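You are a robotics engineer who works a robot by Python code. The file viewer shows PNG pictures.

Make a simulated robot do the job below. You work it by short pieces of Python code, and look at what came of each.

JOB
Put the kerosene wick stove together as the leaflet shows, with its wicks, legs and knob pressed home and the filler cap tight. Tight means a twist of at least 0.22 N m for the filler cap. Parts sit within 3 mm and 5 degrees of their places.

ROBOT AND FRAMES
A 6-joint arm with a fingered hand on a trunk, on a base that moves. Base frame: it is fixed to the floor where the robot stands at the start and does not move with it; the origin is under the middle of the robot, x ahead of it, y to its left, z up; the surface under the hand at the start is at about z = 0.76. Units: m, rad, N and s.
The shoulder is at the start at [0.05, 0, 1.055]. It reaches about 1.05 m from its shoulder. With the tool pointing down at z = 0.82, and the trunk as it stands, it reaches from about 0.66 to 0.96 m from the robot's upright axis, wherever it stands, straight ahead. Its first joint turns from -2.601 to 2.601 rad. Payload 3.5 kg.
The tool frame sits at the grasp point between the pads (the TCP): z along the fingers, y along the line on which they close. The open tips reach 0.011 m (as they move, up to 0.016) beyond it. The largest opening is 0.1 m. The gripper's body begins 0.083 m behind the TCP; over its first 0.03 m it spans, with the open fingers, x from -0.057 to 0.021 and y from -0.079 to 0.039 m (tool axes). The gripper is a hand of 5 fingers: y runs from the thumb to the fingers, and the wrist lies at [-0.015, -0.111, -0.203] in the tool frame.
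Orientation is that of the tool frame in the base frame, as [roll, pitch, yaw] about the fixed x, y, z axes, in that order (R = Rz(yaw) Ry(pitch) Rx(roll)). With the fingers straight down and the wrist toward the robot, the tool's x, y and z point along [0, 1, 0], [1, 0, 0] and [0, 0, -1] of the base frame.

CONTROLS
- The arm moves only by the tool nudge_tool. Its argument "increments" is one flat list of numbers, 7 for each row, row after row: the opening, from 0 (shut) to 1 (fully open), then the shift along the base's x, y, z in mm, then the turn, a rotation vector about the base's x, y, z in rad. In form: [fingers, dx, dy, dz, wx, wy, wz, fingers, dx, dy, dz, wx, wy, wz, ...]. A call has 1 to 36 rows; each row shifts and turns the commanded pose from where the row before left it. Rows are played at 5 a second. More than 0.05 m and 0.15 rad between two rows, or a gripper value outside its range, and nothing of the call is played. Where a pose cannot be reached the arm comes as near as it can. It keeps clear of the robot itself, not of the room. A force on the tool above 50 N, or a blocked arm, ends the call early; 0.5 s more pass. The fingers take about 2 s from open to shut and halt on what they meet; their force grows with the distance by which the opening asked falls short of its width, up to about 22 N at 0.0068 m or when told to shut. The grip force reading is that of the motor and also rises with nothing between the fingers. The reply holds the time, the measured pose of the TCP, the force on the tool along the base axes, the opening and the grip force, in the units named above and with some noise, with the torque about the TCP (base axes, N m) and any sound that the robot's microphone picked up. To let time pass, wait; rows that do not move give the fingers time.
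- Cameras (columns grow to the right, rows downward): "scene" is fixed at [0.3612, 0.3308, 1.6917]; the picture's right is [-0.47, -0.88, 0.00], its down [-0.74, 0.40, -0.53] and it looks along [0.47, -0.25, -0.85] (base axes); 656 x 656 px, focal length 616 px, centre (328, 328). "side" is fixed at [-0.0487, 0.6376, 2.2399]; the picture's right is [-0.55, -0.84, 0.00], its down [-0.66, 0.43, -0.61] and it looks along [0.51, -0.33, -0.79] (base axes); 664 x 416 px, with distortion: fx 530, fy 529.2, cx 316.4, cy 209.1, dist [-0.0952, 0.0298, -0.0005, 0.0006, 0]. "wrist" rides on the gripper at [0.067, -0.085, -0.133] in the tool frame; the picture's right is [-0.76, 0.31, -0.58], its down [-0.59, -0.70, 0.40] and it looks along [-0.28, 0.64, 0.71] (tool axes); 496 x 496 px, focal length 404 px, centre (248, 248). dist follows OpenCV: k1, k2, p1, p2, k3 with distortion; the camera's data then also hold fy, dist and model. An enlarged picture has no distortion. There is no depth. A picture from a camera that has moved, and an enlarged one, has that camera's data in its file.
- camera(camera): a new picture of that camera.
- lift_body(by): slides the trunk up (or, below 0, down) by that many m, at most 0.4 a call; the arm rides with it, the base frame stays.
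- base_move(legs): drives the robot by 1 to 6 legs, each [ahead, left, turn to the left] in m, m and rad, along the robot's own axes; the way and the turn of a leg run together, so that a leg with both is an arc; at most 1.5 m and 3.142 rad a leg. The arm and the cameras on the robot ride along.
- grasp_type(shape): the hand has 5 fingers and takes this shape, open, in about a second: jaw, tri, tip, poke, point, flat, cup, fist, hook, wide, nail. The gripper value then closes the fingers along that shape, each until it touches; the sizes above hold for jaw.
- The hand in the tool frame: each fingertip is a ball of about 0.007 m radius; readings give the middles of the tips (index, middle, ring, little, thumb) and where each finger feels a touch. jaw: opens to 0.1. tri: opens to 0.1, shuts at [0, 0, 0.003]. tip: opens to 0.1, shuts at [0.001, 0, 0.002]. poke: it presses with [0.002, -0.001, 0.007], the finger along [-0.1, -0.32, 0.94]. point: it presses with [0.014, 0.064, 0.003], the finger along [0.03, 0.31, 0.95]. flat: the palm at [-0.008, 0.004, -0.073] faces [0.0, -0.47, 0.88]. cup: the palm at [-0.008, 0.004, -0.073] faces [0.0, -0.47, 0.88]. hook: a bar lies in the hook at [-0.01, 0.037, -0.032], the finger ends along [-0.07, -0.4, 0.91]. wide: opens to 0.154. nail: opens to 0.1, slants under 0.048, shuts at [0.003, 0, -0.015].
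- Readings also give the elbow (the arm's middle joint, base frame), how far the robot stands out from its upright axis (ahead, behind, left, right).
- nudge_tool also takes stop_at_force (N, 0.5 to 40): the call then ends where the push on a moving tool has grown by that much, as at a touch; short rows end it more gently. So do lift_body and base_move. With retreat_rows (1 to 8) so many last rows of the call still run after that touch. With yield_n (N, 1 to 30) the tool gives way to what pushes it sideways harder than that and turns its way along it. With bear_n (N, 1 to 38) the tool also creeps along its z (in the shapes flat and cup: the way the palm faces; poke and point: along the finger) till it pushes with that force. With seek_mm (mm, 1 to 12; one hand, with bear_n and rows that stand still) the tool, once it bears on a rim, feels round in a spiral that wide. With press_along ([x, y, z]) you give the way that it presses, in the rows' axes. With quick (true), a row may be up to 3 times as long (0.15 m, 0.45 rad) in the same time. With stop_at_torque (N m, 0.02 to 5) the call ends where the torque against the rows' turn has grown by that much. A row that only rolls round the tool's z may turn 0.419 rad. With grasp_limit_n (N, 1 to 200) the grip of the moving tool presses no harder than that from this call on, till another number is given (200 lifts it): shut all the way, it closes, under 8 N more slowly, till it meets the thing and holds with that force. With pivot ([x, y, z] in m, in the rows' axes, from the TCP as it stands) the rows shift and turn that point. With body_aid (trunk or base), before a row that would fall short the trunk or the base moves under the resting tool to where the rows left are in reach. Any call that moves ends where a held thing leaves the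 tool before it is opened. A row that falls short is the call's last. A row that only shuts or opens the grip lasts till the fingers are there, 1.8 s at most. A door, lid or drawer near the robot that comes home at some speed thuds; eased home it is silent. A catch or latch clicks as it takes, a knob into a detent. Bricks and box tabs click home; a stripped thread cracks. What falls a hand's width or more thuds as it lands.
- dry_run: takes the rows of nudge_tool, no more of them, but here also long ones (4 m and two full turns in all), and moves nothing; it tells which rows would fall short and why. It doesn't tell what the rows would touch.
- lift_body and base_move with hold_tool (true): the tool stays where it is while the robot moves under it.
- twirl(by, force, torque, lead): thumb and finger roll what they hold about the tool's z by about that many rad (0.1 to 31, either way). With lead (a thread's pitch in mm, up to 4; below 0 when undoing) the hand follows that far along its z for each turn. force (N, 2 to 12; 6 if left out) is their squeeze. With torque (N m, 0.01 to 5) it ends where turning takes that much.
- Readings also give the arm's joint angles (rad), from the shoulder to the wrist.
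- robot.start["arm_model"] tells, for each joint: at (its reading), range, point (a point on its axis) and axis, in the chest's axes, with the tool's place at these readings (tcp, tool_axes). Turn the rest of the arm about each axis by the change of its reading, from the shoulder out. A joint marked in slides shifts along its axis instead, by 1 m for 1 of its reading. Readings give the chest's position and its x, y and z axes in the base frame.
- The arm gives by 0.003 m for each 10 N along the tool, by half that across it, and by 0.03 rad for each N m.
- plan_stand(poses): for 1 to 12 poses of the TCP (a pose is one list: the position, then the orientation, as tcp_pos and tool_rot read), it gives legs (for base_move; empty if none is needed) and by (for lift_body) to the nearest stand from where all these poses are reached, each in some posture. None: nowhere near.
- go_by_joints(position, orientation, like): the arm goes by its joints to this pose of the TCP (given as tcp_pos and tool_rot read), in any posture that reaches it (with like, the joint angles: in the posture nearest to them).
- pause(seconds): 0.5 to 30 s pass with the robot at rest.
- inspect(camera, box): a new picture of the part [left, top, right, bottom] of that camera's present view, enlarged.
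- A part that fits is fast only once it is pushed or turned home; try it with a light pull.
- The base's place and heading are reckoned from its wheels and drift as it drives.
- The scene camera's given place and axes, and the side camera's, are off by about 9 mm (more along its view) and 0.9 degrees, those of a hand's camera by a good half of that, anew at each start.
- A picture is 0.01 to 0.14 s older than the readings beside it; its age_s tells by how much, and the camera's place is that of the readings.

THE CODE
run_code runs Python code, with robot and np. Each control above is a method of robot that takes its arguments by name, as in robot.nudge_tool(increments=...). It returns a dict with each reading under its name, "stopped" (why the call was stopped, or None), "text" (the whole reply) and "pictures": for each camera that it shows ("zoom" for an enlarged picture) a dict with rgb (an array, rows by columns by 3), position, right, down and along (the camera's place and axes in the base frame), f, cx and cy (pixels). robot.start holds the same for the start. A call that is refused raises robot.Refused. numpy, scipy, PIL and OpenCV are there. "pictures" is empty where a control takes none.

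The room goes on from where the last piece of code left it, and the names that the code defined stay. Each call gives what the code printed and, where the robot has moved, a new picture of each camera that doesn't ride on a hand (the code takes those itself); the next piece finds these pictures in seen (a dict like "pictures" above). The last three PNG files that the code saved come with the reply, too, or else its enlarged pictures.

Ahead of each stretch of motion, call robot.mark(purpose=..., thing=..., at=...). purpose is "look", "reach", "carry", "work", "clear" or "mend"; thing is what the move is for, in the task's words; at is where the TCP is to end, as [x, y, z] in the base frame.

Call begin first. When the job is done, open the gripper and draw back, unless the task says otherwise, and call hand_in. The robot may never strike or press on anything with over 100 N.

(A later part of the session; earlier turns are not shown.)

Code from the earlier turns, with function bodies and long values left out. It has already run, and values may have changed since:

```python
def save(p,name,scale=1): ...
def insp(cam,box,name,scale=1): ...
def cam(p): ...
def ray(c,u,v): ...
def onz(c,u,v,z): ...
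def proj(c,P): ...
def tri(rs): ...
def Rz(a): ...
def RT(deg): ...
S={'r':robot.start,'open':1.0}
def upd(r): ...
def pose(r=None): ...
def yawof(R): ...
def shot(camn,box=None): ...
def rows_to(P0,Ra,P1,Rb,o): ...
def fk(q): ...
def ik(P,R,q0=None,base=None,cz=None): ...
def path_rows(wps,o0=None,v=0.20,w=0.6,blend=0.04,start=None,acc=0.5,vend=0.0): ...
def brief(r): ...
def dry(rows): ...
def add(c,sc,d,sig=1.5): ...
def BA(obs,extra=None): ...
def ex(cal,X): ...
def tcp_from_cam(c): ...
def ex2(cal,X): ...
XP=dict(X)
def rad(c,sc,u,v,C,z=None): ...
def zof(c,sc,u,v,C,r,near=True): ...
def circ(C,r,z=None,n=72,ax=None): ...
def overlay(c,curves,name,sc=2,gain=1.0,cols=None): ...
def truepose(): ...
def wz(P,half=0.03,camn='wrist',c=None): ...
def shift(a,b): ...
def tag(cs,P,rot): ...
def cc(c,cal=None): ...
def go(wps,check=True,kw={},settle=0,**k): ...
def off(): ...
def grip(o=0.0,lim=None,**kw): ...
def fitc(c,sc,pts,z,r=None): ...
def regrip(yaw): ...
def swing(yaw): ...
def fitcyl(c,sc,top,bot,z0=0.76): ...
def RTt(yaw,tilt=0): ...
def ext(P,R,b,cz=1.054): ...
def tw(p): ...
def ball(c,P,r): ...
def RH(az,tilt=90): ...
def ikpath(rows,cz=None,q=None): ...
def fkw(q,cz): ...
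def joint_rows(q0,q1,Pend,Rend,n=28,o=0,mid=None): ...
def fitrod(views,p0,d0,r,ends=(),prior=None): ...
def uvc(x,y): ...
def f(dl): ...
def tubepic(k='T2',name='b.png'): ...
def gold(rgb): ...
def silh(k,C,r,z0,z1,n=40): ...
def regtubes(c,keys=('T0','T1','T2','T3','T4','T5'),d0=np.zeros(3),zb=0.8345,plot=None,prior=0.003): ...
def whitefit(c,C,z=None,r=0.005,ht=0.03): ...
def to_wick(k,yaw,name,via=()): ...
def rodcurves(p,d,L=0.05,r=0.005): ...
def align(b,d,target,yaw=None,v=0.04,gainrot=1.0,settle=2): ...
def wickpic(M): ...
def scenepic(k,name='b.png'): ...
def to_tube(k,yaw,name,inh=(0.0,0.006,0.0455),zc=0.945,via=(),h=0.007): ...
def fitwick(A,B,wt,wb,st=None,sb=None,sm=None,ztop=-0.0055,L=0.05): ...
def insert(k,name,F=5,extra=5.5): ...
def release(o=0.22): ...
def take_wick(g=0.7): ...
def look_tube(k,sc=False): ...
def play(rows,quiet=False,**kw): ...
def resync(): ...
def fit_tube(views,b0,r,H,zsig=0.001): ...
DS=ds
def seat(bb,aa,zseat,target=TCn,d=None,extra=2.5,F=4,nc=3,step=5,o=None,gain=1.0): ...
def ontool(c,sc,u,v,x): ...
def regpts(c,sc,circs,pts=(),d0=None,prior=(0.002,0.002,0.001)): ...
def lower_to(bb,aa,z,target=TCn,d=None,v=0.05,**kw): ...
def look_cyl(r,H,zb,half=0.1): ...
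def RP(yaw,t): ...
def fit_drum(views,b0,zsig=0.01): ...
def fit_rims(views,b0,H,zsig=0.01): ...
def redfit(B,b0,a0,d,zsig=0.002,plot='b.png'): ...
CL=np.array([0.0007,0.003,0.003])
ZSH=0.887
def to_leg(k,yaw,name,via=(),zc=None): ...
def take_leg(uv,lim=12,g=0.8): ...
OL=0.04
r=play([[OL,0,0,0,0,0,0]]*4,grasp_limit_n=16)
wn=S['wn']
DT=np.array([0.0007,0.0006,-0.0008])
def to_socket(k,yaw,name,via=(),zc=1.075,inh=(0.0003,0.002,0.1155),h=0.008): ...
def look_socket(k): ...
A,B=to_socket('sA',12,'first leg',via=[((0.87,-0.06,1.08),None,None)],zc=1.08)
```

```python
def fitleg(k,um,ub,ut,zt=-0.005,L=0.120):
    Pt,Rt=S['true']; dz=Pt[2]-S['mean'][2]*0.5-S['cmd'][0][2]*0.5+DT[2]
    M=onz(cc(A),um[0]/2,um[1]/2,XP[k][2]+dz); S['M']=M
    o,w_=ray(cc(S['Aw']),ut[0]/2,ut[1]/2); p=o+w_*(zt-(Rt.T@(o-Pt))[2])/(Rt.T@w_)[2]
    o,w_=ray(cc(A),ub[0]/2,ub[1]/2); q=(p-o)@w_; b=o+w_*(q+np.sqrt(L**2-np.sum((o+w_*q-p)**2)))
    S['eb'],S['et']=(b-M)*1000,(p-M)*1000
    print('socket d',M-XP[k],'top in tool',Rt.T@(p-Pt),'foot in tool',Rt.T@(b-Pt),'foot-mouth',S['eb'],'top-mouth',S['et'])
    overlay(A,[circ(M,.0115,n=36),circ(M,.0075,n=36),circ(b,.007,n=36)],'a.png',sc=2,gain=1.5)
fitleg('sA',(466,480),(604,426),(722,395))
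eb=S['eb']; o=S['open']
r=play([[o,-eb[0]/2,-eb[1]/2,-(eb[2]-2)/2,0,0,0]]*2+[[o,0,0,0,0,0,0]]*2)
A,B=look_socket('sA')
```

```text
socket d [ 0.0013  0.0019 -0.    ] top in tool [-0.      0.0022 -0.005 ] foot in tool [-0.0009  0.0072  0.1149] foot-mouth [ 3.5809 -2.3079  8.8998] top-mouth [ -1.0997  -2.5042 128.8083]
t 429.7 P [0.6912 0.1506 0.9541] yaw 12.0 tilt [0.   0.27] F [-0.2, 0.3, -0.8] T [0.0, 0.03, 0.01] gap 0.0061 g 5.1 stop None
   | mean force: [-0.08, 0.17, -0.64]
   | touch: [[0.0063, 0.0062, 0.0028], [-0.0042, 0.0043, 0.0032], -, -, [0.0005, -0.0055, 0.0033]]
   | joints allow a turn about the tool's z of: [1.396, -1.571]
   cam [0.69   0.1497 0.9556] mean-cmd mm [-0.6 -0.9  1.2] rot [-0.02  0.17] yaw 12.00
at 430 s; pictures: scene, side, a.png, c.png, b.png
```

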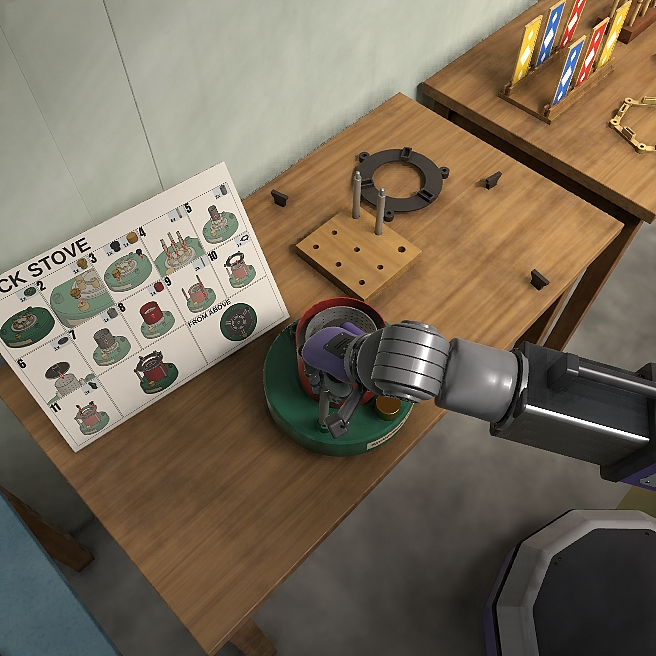

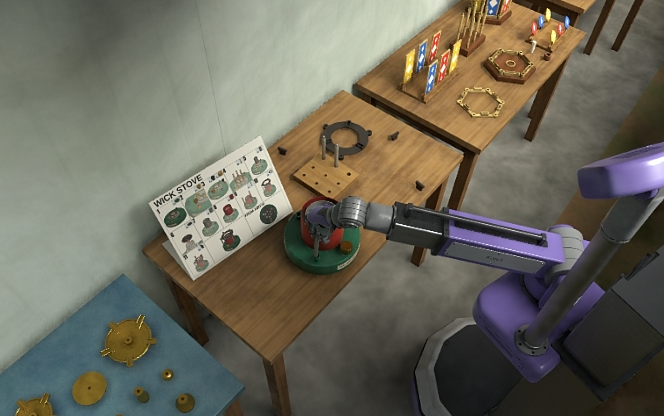

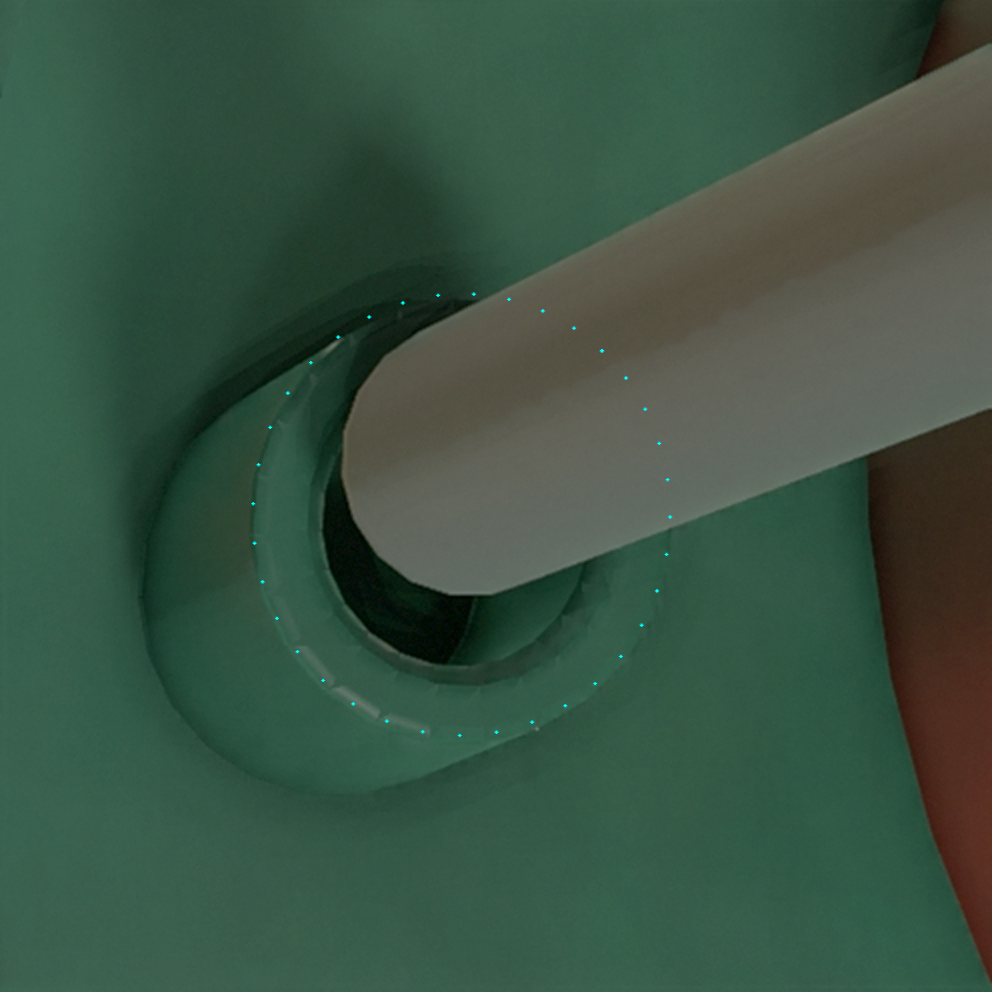

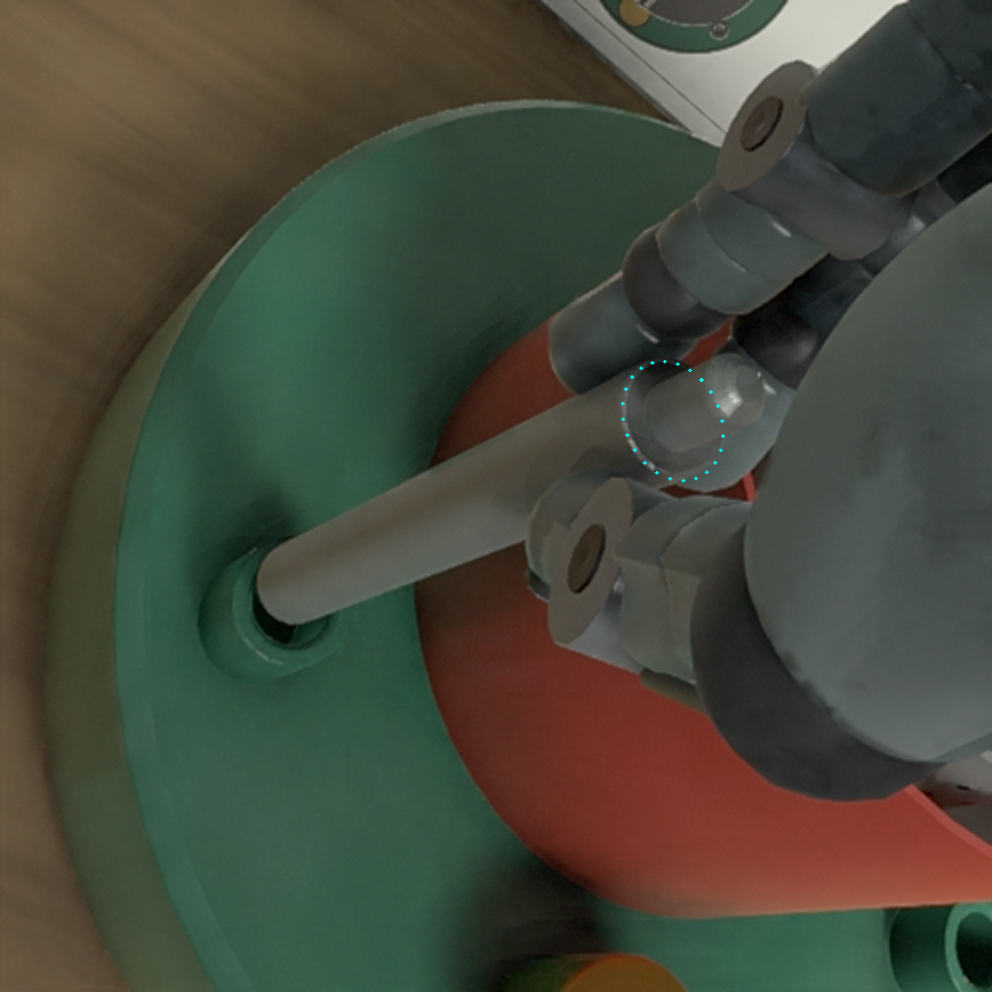

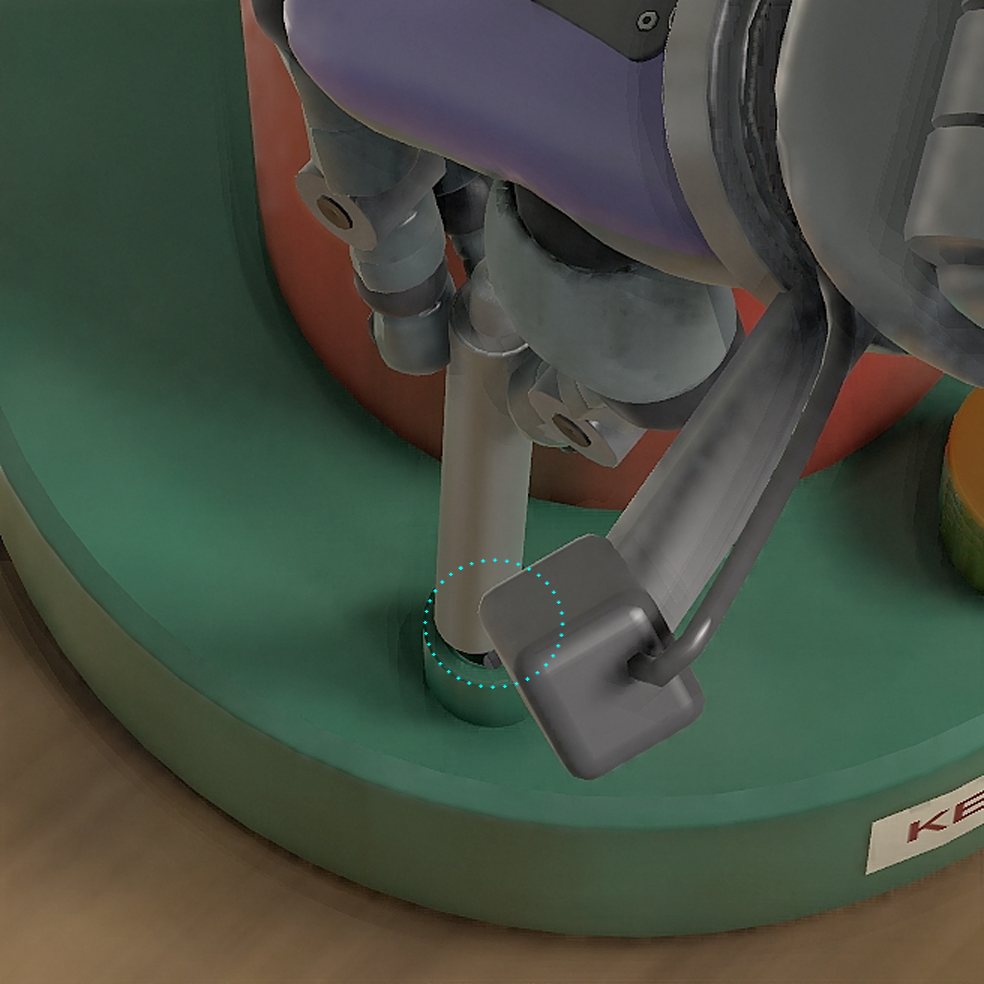

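```python
fitleg('sA',(461,515),(473,463),(677,421))
```

```text
socket d [-0.0002  0.0009  0.0004] top in tool [-0.0001  0.0021 -0.005 ] foot in tool [0.0004 0.0081 0.1149] foot-mouth [1.3608 1.7519 2.6593] top-mouth [ -3.9796   0.0499 122.5283]
at 430 s; pictures: a.png
```

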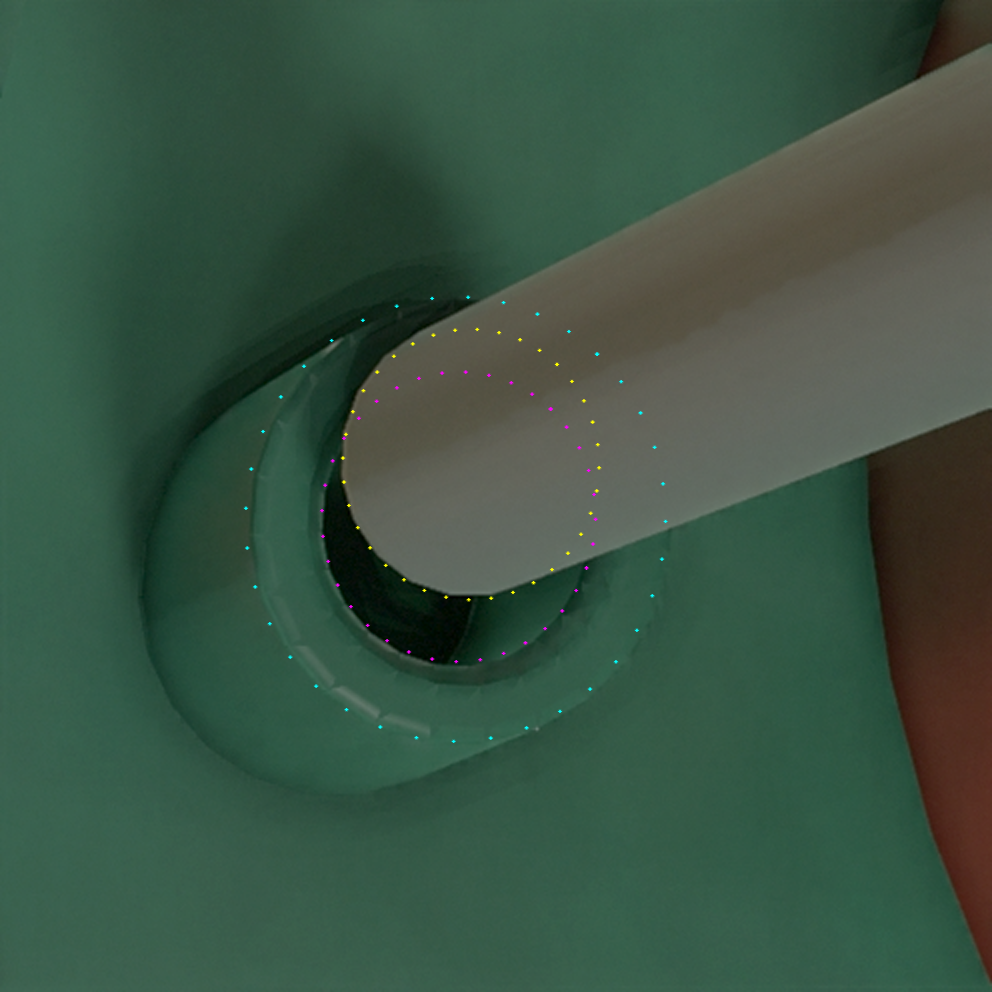

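```python
eb,et=S['eb'],S['et']
rows=[[0.04,-eb[0],-eb[1],0,0,0,0],[0.04,0,0,-1,0,0,0],[0.04,0,0,-2,0,0,0],[0.04,0,0,-2,0,0,0],[0.04,0,0,-2,0,0,0],[0.04,0.5,0.1,-2,0,0,0]]
r=play(rows,stop_at_force=3)
A,B=look_socket('sA')
```

```text
t 431.5 P [0.6903 0.1491 0.9434] yaw 12.0 tilt [0.03 0.16] F [-0.4, -0.3, -0.9] T [-0.03, -0.05, -0.05] gap 0.0094 g 11.1 stop None
   | touch: [[0.0062, 0.0069, 0.0031], [-0.0051, 0.0051, 0.0026], -, -, [0.0, -0.0047, 0.0017]]
   | joints allow a turn about the tool's z of: [1.396, -1.571]
   cam [0.6897 0.1483 0.9452] mean-cmd mm [-0.1 -0.4 -0.7] rot [-0.01  0.05] yaw 12.14
at 431 s; pictures: scene, side, a.png, c.png, b.png
```

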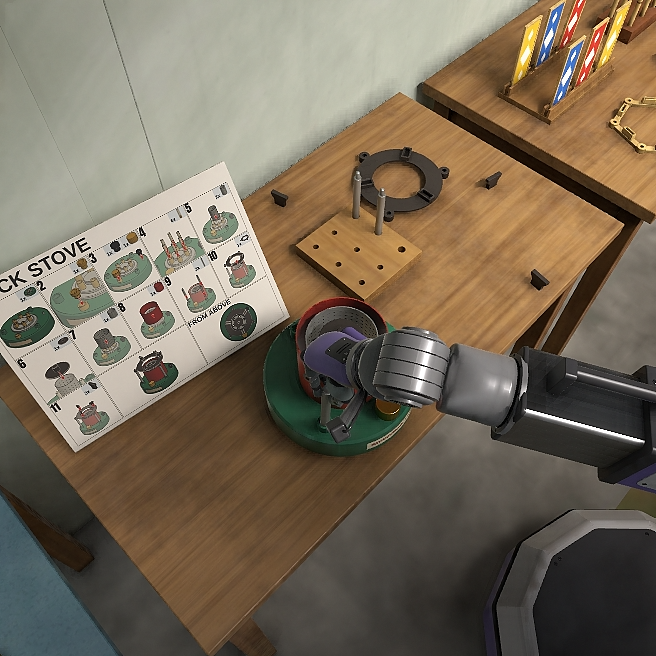

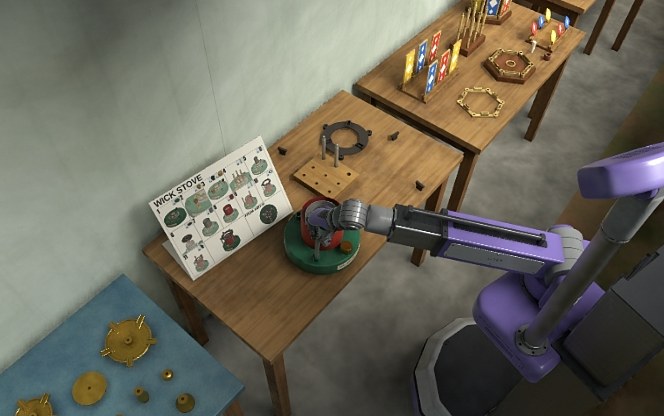

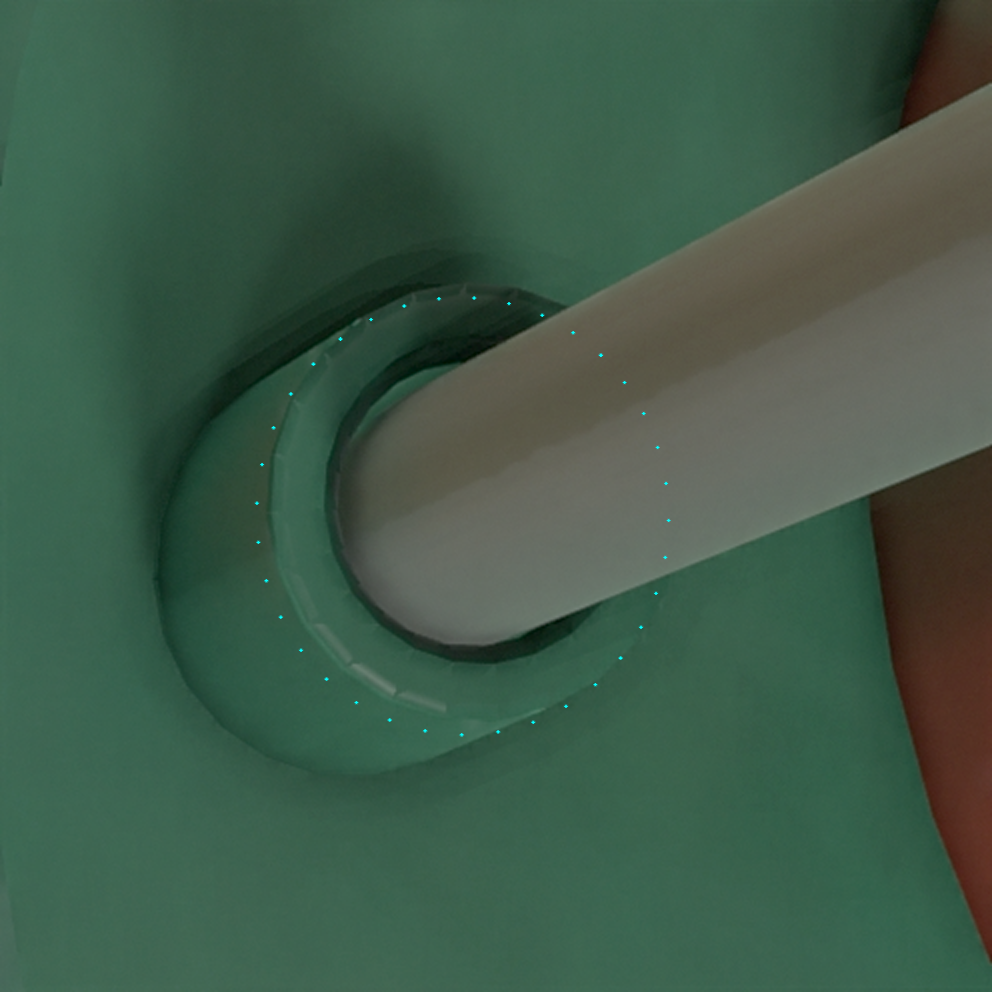

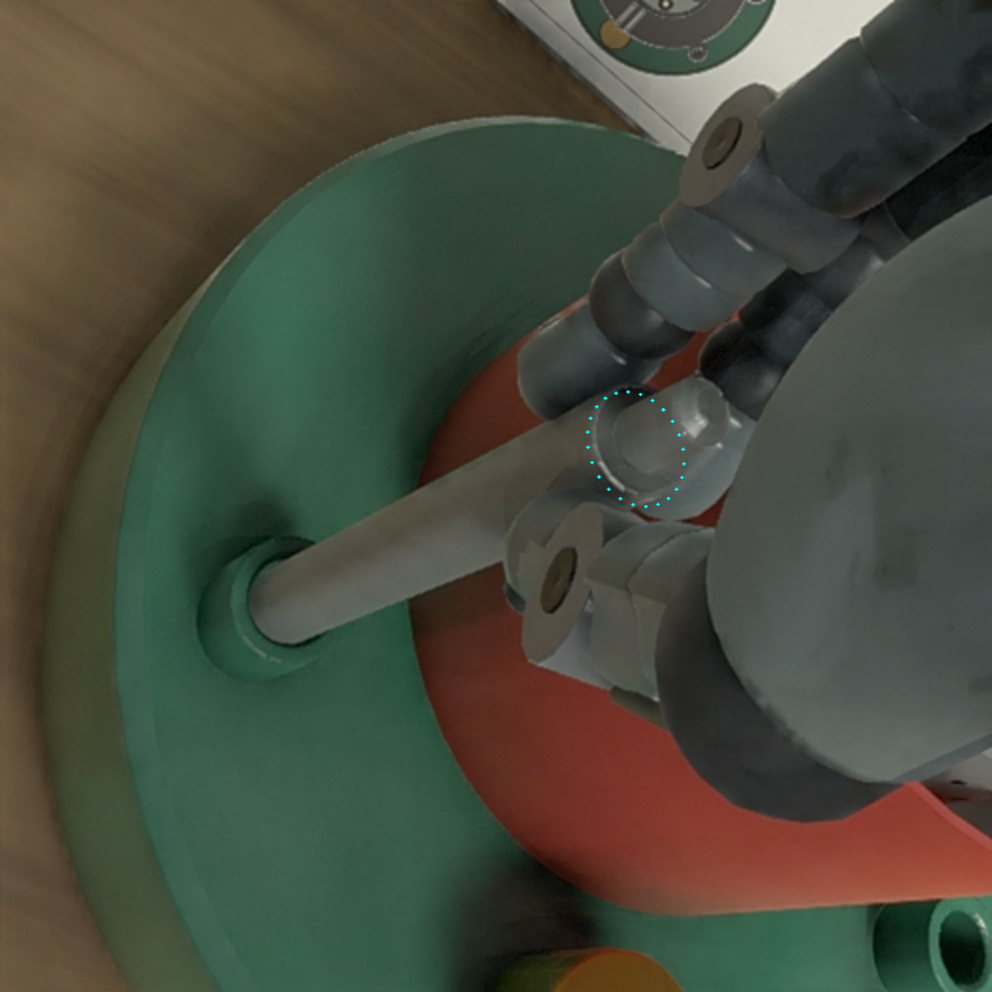

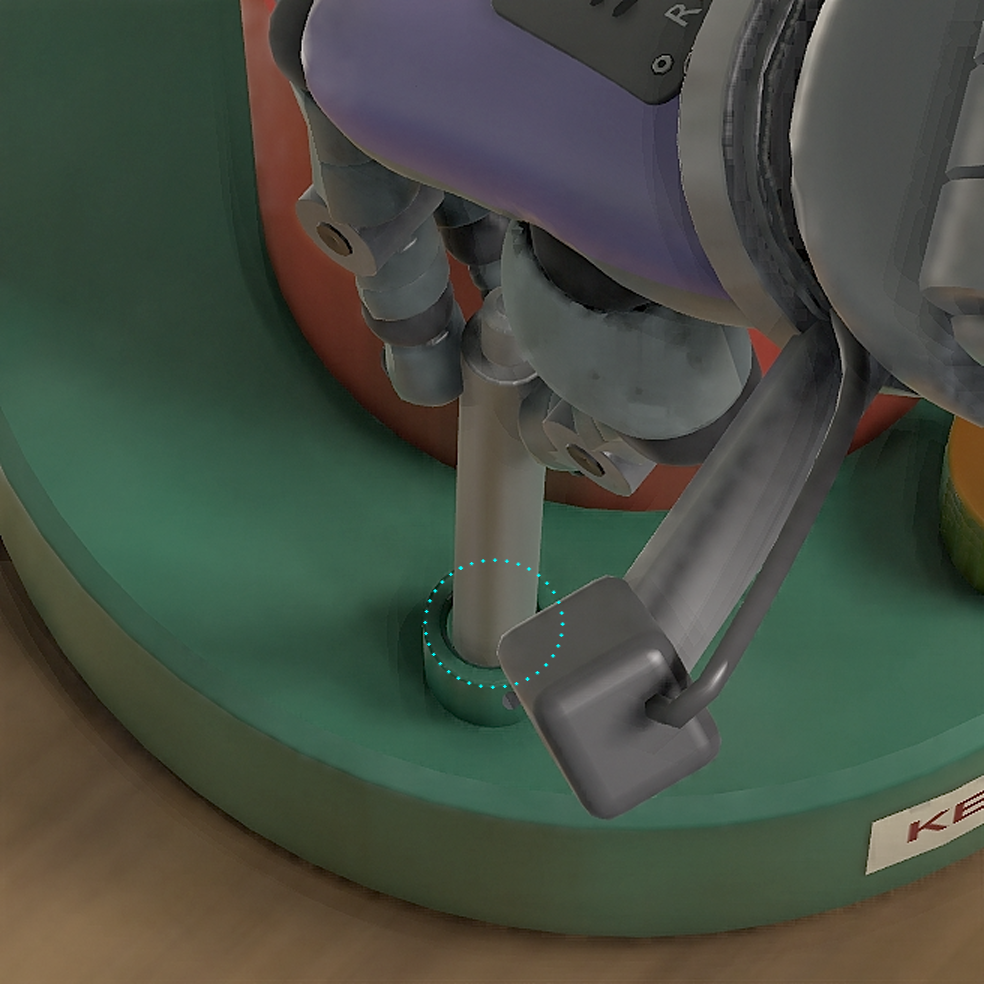

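```python
robot.mark(purpose='work',thing='first leg',at=[0.695,0.1505,0.934])
rows=[[0.04,2.4,0.8,-1,0,0,0],[0.04,2.2,0.7,-1,0,0,0]]+[[0.03,0,0,-2,0,0,0]]*6
r=play(rows,stop_at_force=9); print(r['text'][-600:])
A,B=look_socket('sA')
```

```text
t 433.4 P [0.6949 0.151  0.9313] yaw 12.0 tilt [0.03 0.16] F [0.5, 0.0, 1.8] T [-0.02, 0.0, 0.0] gap 0.0088 g 11.1 stop None
   | touch: [[0.0062, 0.0074, 0.0028], [-0.0053, 0.0051, 0.0026], -, -, [-0.0002, -0.0052, 0.0021]]
   | joints allow a turn about the tool's z of: [1.396, -1.571]
   cam [0.6942 0.1499 0.9326] mean-cmd mm [-0.2 -0.   1.1] rot [-0.05  0.16] yaw 12.08
0036], [-0.0227, -0.0193, -0.0554], [-0.032, -0.0171, -0.0637], [-0.0008, -0.0099, 0.002]]
touch: [[0.0062, 0.0074, 0.0028], [-0.0053, 0.0051, 0.0026], -, -, [-0.0002, -0.0052, 0.0021]]
joint angles: [-0.843, 1.714, 0.0, 0.105, -0.389, -1.196, 0.679]
elbow: [0.5266, 0.0373, 1.1211]
joints allow a turn about the tool's z of: [1.396, -1.571]
trunk travel left (down, up): [-0.548, 0.162]
robot x, y, heading: [0.1484, -0.3192, -0.001]
stands out: [0.59, 0.333, 0.534, 0.31]
chest position: [0.1553, -0.3185, 1.0519]
chest axes: [[1.0, -0.0006, -0.0003], [0.0006, 1.0, -0.0016], [0.0003, 0.0016, 1.0]]
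at 433 s; pictures: scene, side, a.png, c.png, b.png
```

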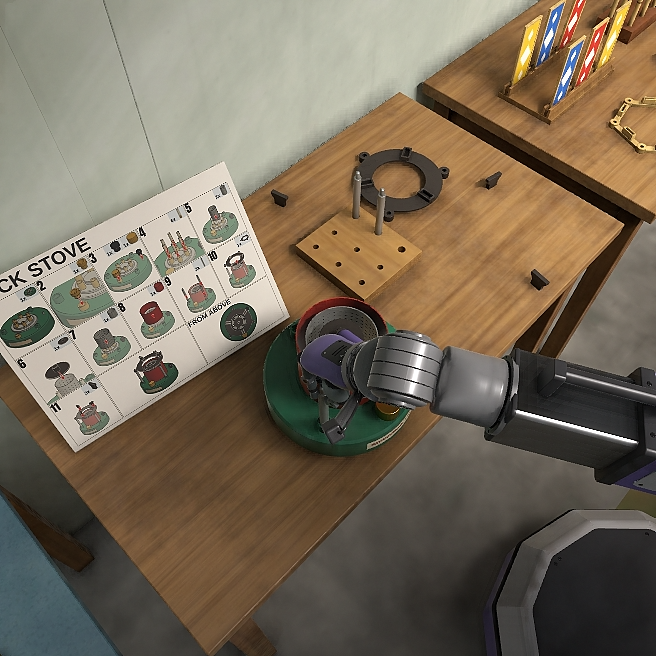

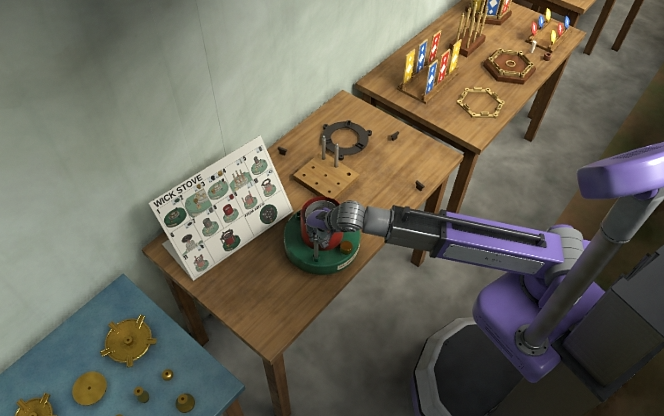

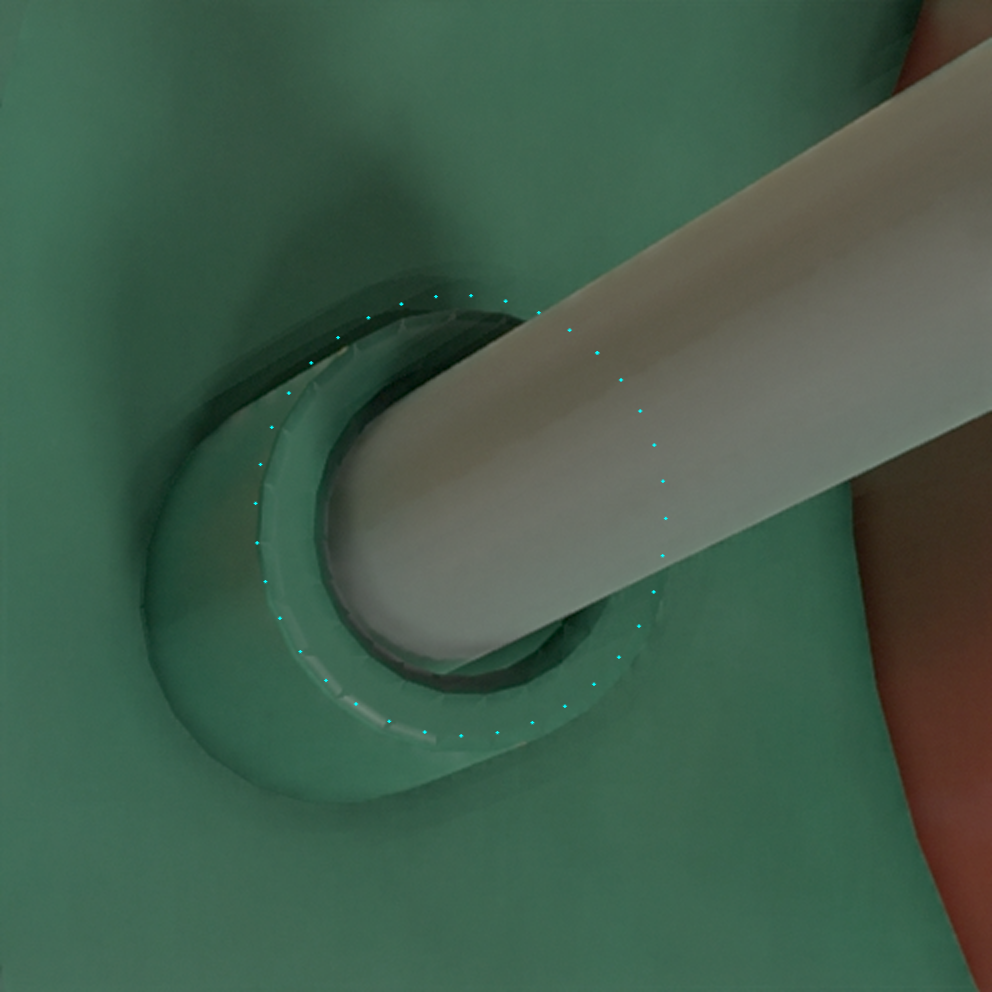

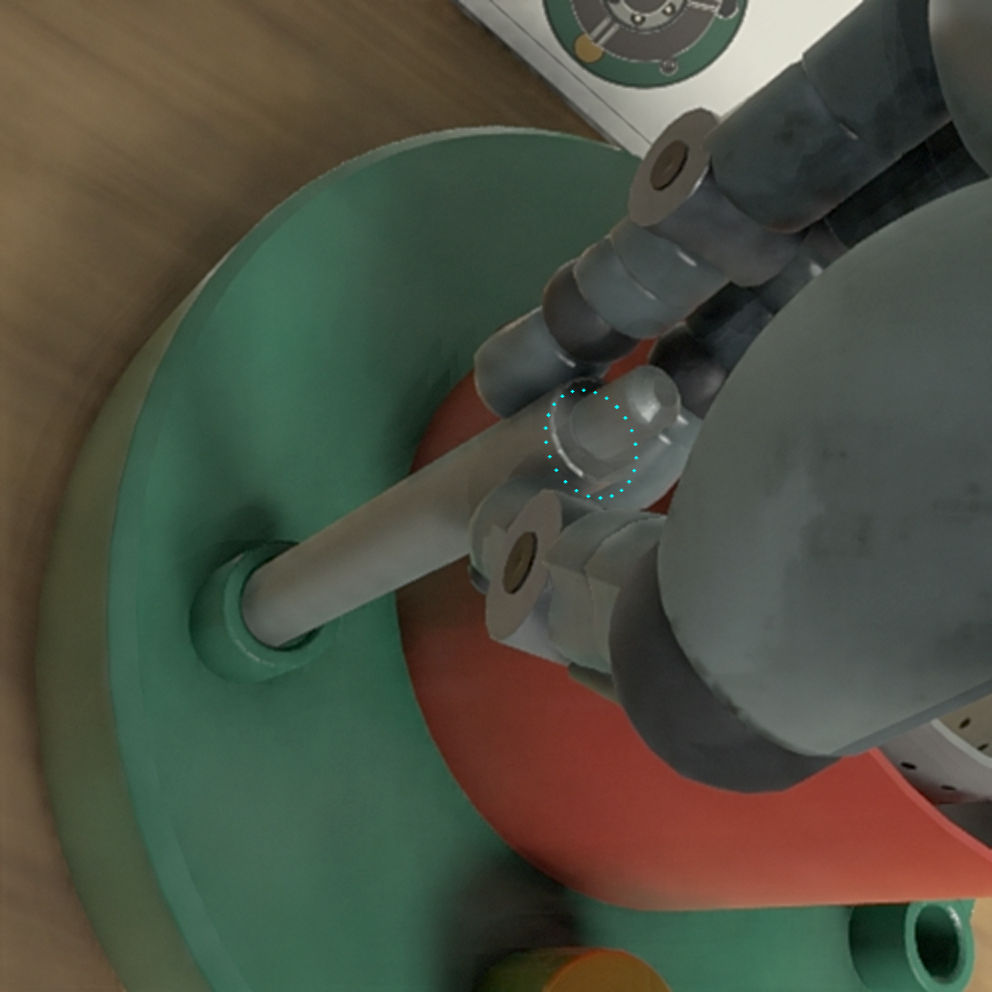

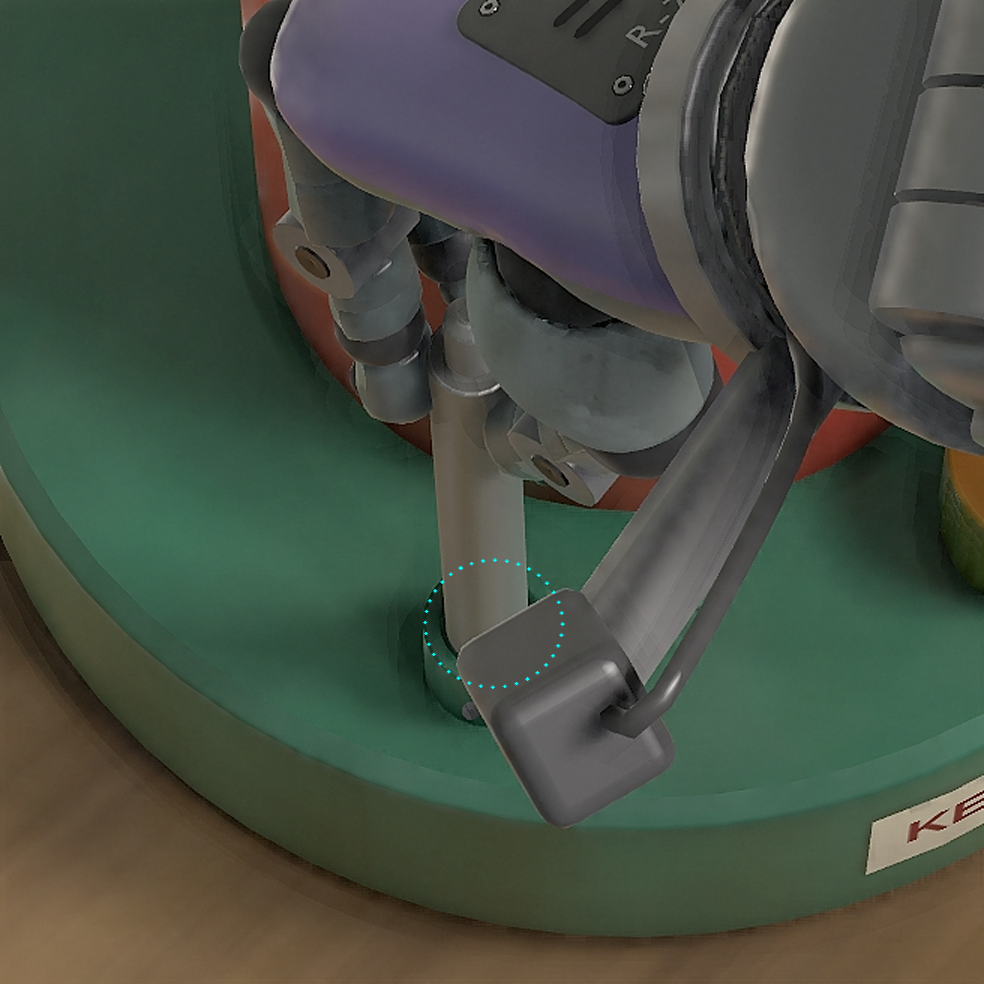

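```python
print(r['text'][:700]); print(r.get('sound'))
rows=[[0.0,0,0,0,0,0,0]]+[[0.0,0,0,-1.5,0,0,0]]*4
r=play(rows,stop_at_force=12,grasp_limit_n=22); print(r['text'][:700])
A,B=look_socket('sA')
```

```text
clock: 433.4
tcp_pos: [0.6949, 0.151, 0.9313]
tool_rot: [-3.139, -0.001, 1.781]
ft_force: [0.5, 0.0, 1.8]
wrist_torque: [-0.02, 0.0, 0.0]
finger_gap: 0.0088
grasp_force: 11.1
shape: tri
fingertips: [[0.0084, 0.0102, 0.003], [-0.0094, 0.0083, 0.0036], [-0.0227, -0.0193, -0.0554], [-0.032, -0.0171, -0.0637], [-0.0008, -0.0099, 0.002]]
touch: [[0.0062, 0.0074, 0.0028], [-0.0053, 0.0051, 0.0026], -, -, [-0.0002, -0.0052, 0.0021]]
joint angles: [-0.843, 1.714, 0.0, 0.105, -0.389, -1.196, 0.679]
elbow: [0.5266, 0.0373, 1.1211]
joints allow a turn about the tool's z of: [1.396, -1.571]
trunk travel left (down, up): [-0.548, 0.162]
robot x, y, heading: [0.1484, -0.3192, -0.001]
stands out: [0.59, 0.
None
t 435.2 P [0.6944 0.1505 0.9308] yaw 12.0 tilt [0.03 0.16] F [-1.2, -3.6, 3.6] T [-0.02, -0.01, 0.0] gap 0.0067 g 21.9 stop stopped in row 5: the force on the tool changed by as much as was asked; the commanded pose now lies on the row's line, as far along as the tool got
   | touch: [[0.0058, 0.0073, 0.0036], [-0.005, 0.0049, 0.0022], -, -, [-0.0006, -0.0052, 0.0018]]
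   | joints allow a turn about the tool's z of: [1.396, -1.571]
   | heard: snap
   | stopped in row 5: the force on the tool changed by as much as was asked; the commanded pose now lies on the row's line, as far along as the tool got
   cam [0.6936 0.15   0.9308] mean-cmd mm [-0.6 -0.2  5.7] rot [-0.12  0.16] yaw 12.04
clock: 435.2
tcp_pos: [0.6944, 0.1505, 0.9308]
tool_rot: [-3.139, -0.001, 1.781]
ft_force: [-1.2, -3.6, 3.6]
wrist_torque: [-0.02, -0.01, 0.0]
finger_gap: 0.0067
grasp_force: 21.9
shape: tri
fingertips: [[0.0081, 0.0103, 0.0031], [-0.0086, 0.0053, 0.002], [-0.0227, -0.0193, -0.0554], [-0.032, -0.0171, -0.0637], [-0.0016, -0.0081, 0.0027]]
touch: [[0.0058, 0.0073, 0.0036], [-0.005, 0.0049, 0.0022], -, -, [-0.0006, -0.0052, 0.0018]]
joint angles: [-0.843, 1.712, 0.0, 0.105, -0.391, -1.196, 0.681]
elbow: [0.5234, 0.0371, 1.1208]
joints allow a turn about the tool's z of: [1.396, -1.571]
trunk travel left (down, up): [-0.548, 0.162]
robot x, y, heading: [0.1484, -0.3192, -0.001]
stands out: [0.5
at 435 s; pictures: scene, side, a.png, c.png, b.png
```

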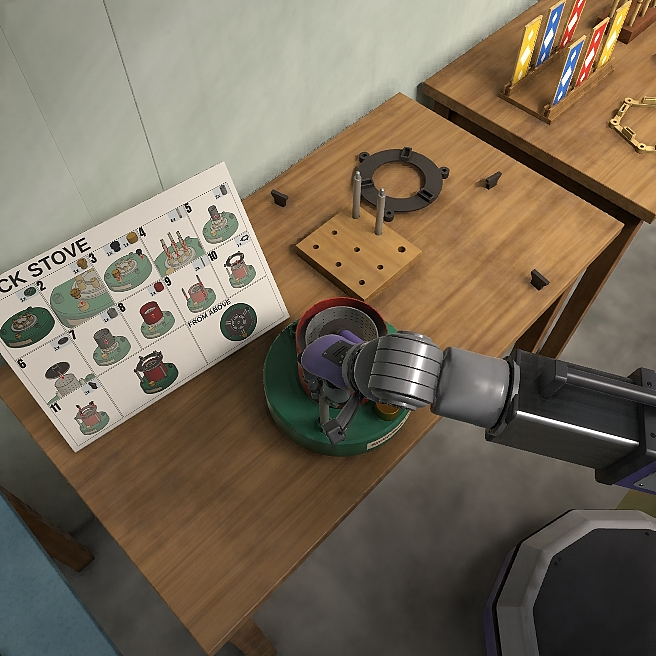

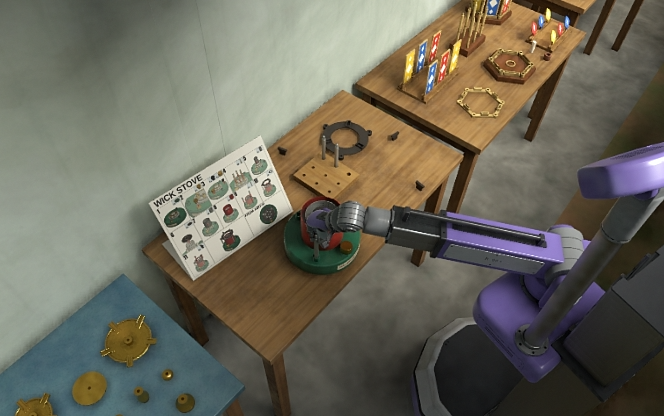

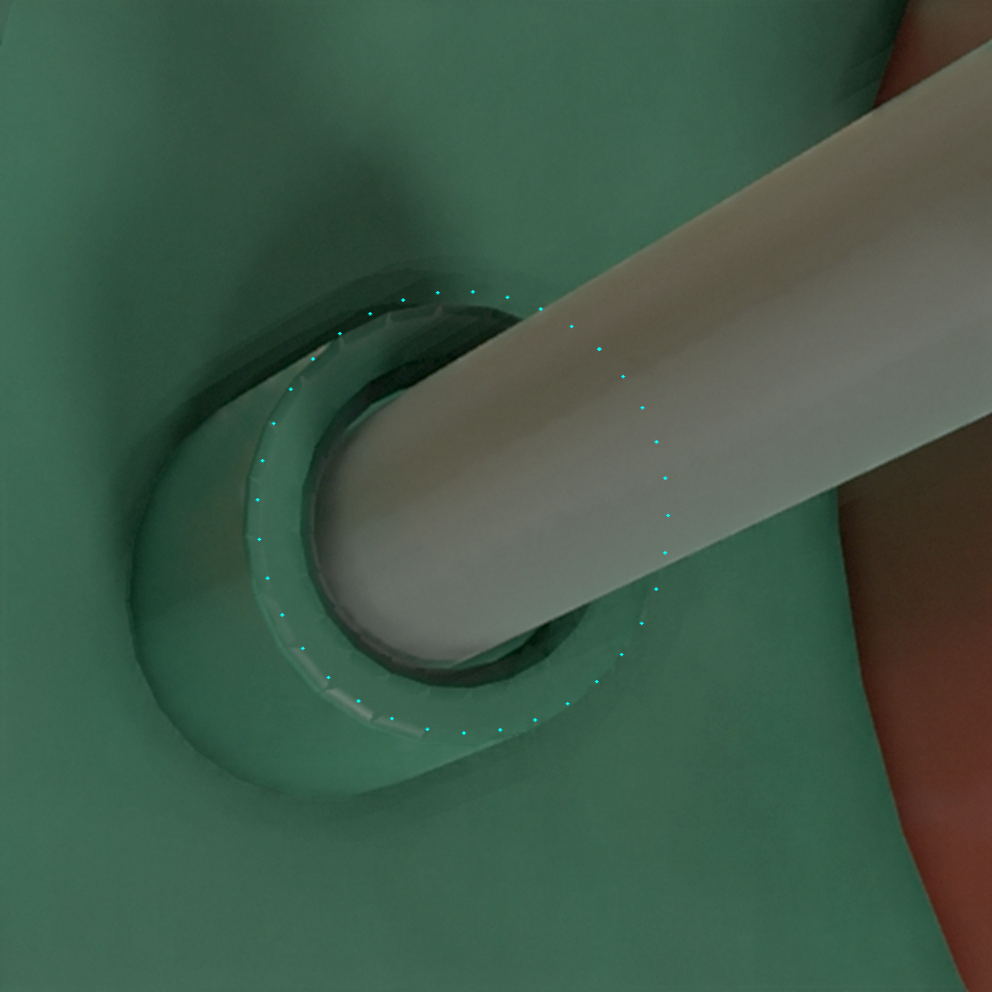

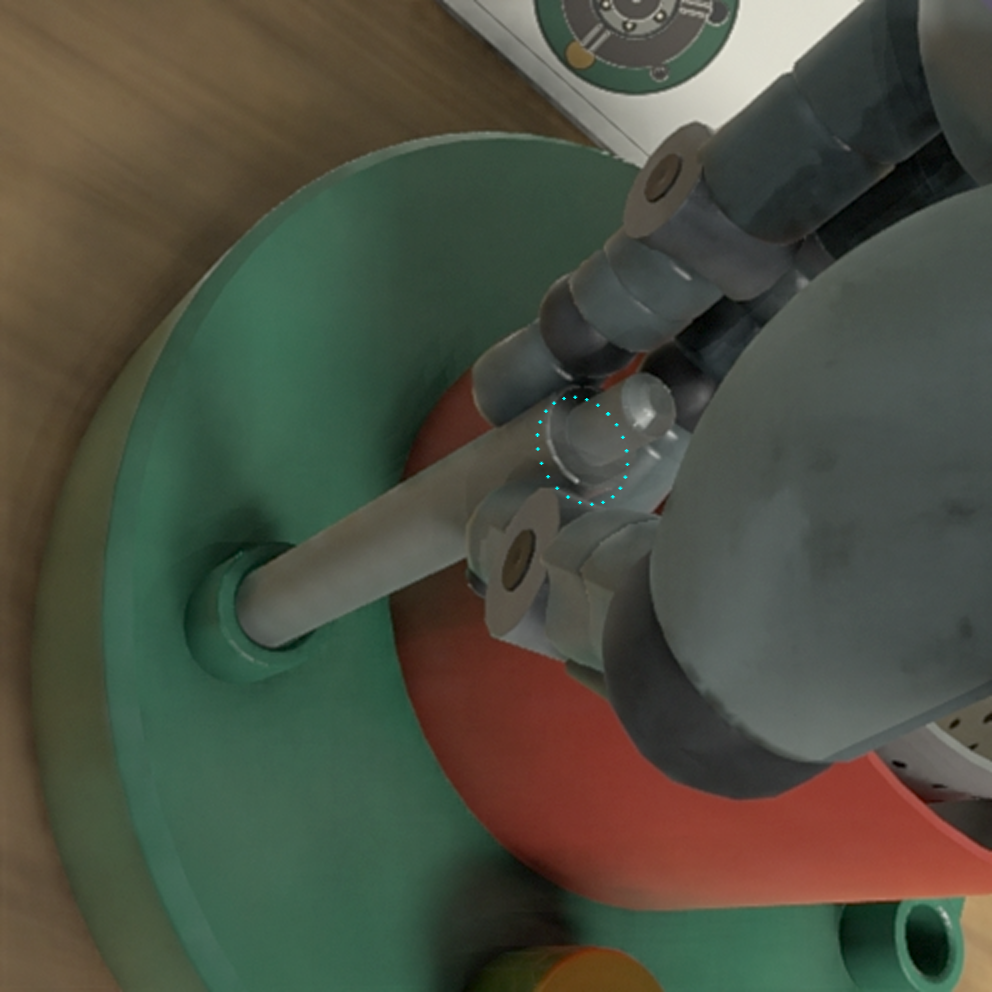

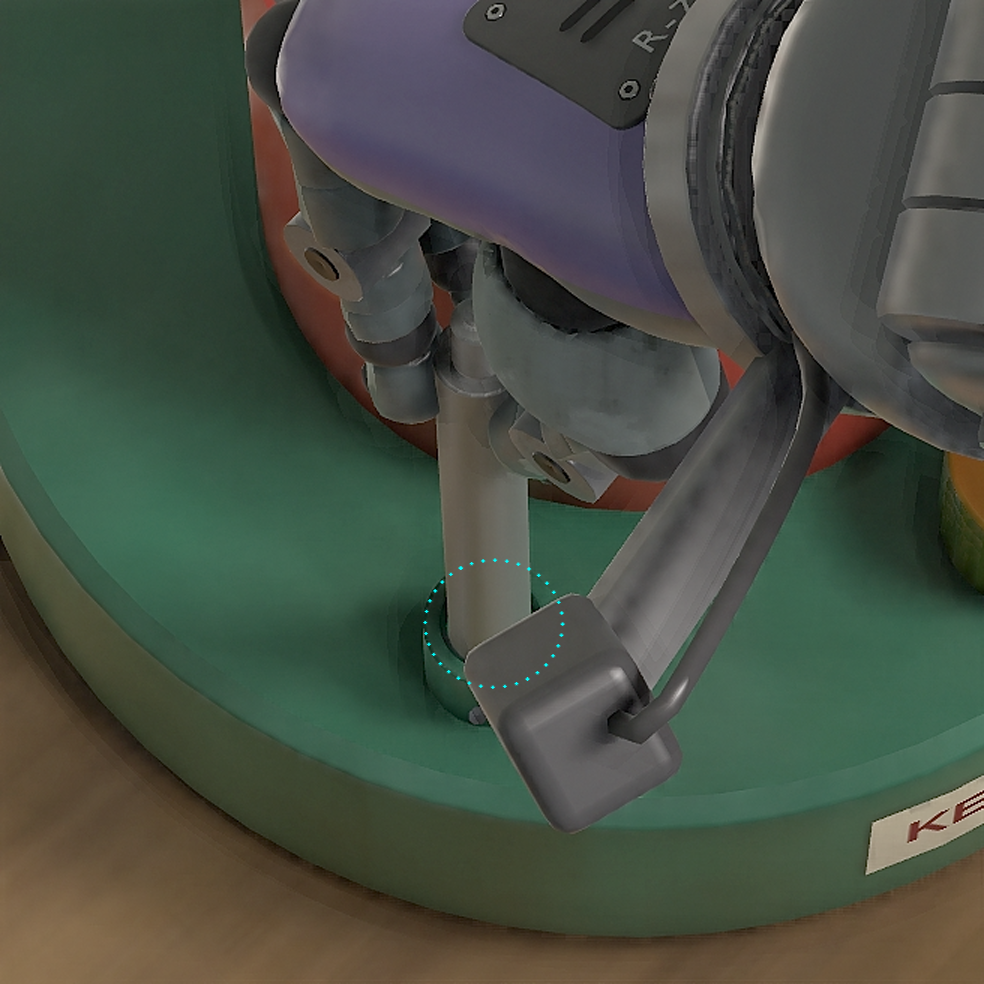

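```python
P0=S['cmd'][0].copy()
robot.mark(purpose='clear',thing='first leg',at=[float(P0[0]),float(P0[1]),0.99])
release(0.2)
A,B=to_leg('l1',8,'second leg',via=[(np.r_[P0[:2],0.995],None,0.22),(np.array([0.90,-0.04,0.995]),RT(8),0.3)])
C=wz(XP['sA']+[0,0,0.055],0.08,'scene'); overlay(C,[circ(XP['sA']+DS,.0115,n=24),circ(XP['sA']+DS,.007,z=0.9375,n=24),circ(XP['sA']+DS,.004,z=0.950,n=12)],'c.png',sc=1.5,gain=1.3)
```

```text
t 440.7 P [ 1.01   -0.1425  0.9135] yaw 8.0 tilt [-0.03  0.2 ] F [0.0, -0.6, 0.3] T [0.03, 0.03, 0.03] gap 0.0303 g 0.0 stop None
   | mean force: [0.27, 0.1, 0.18]
   | joints allow a turn about the tool's z of: [1.396, -1.222]
   cam [ 1.0105 -0.1446  0.9138] mean-cmd mm [ 1.2  1.1 -1.3] rot [0.1  0.19] yaw 8.00
at 441 s; pictures: scene, side, a.png, b.png, c.png
```

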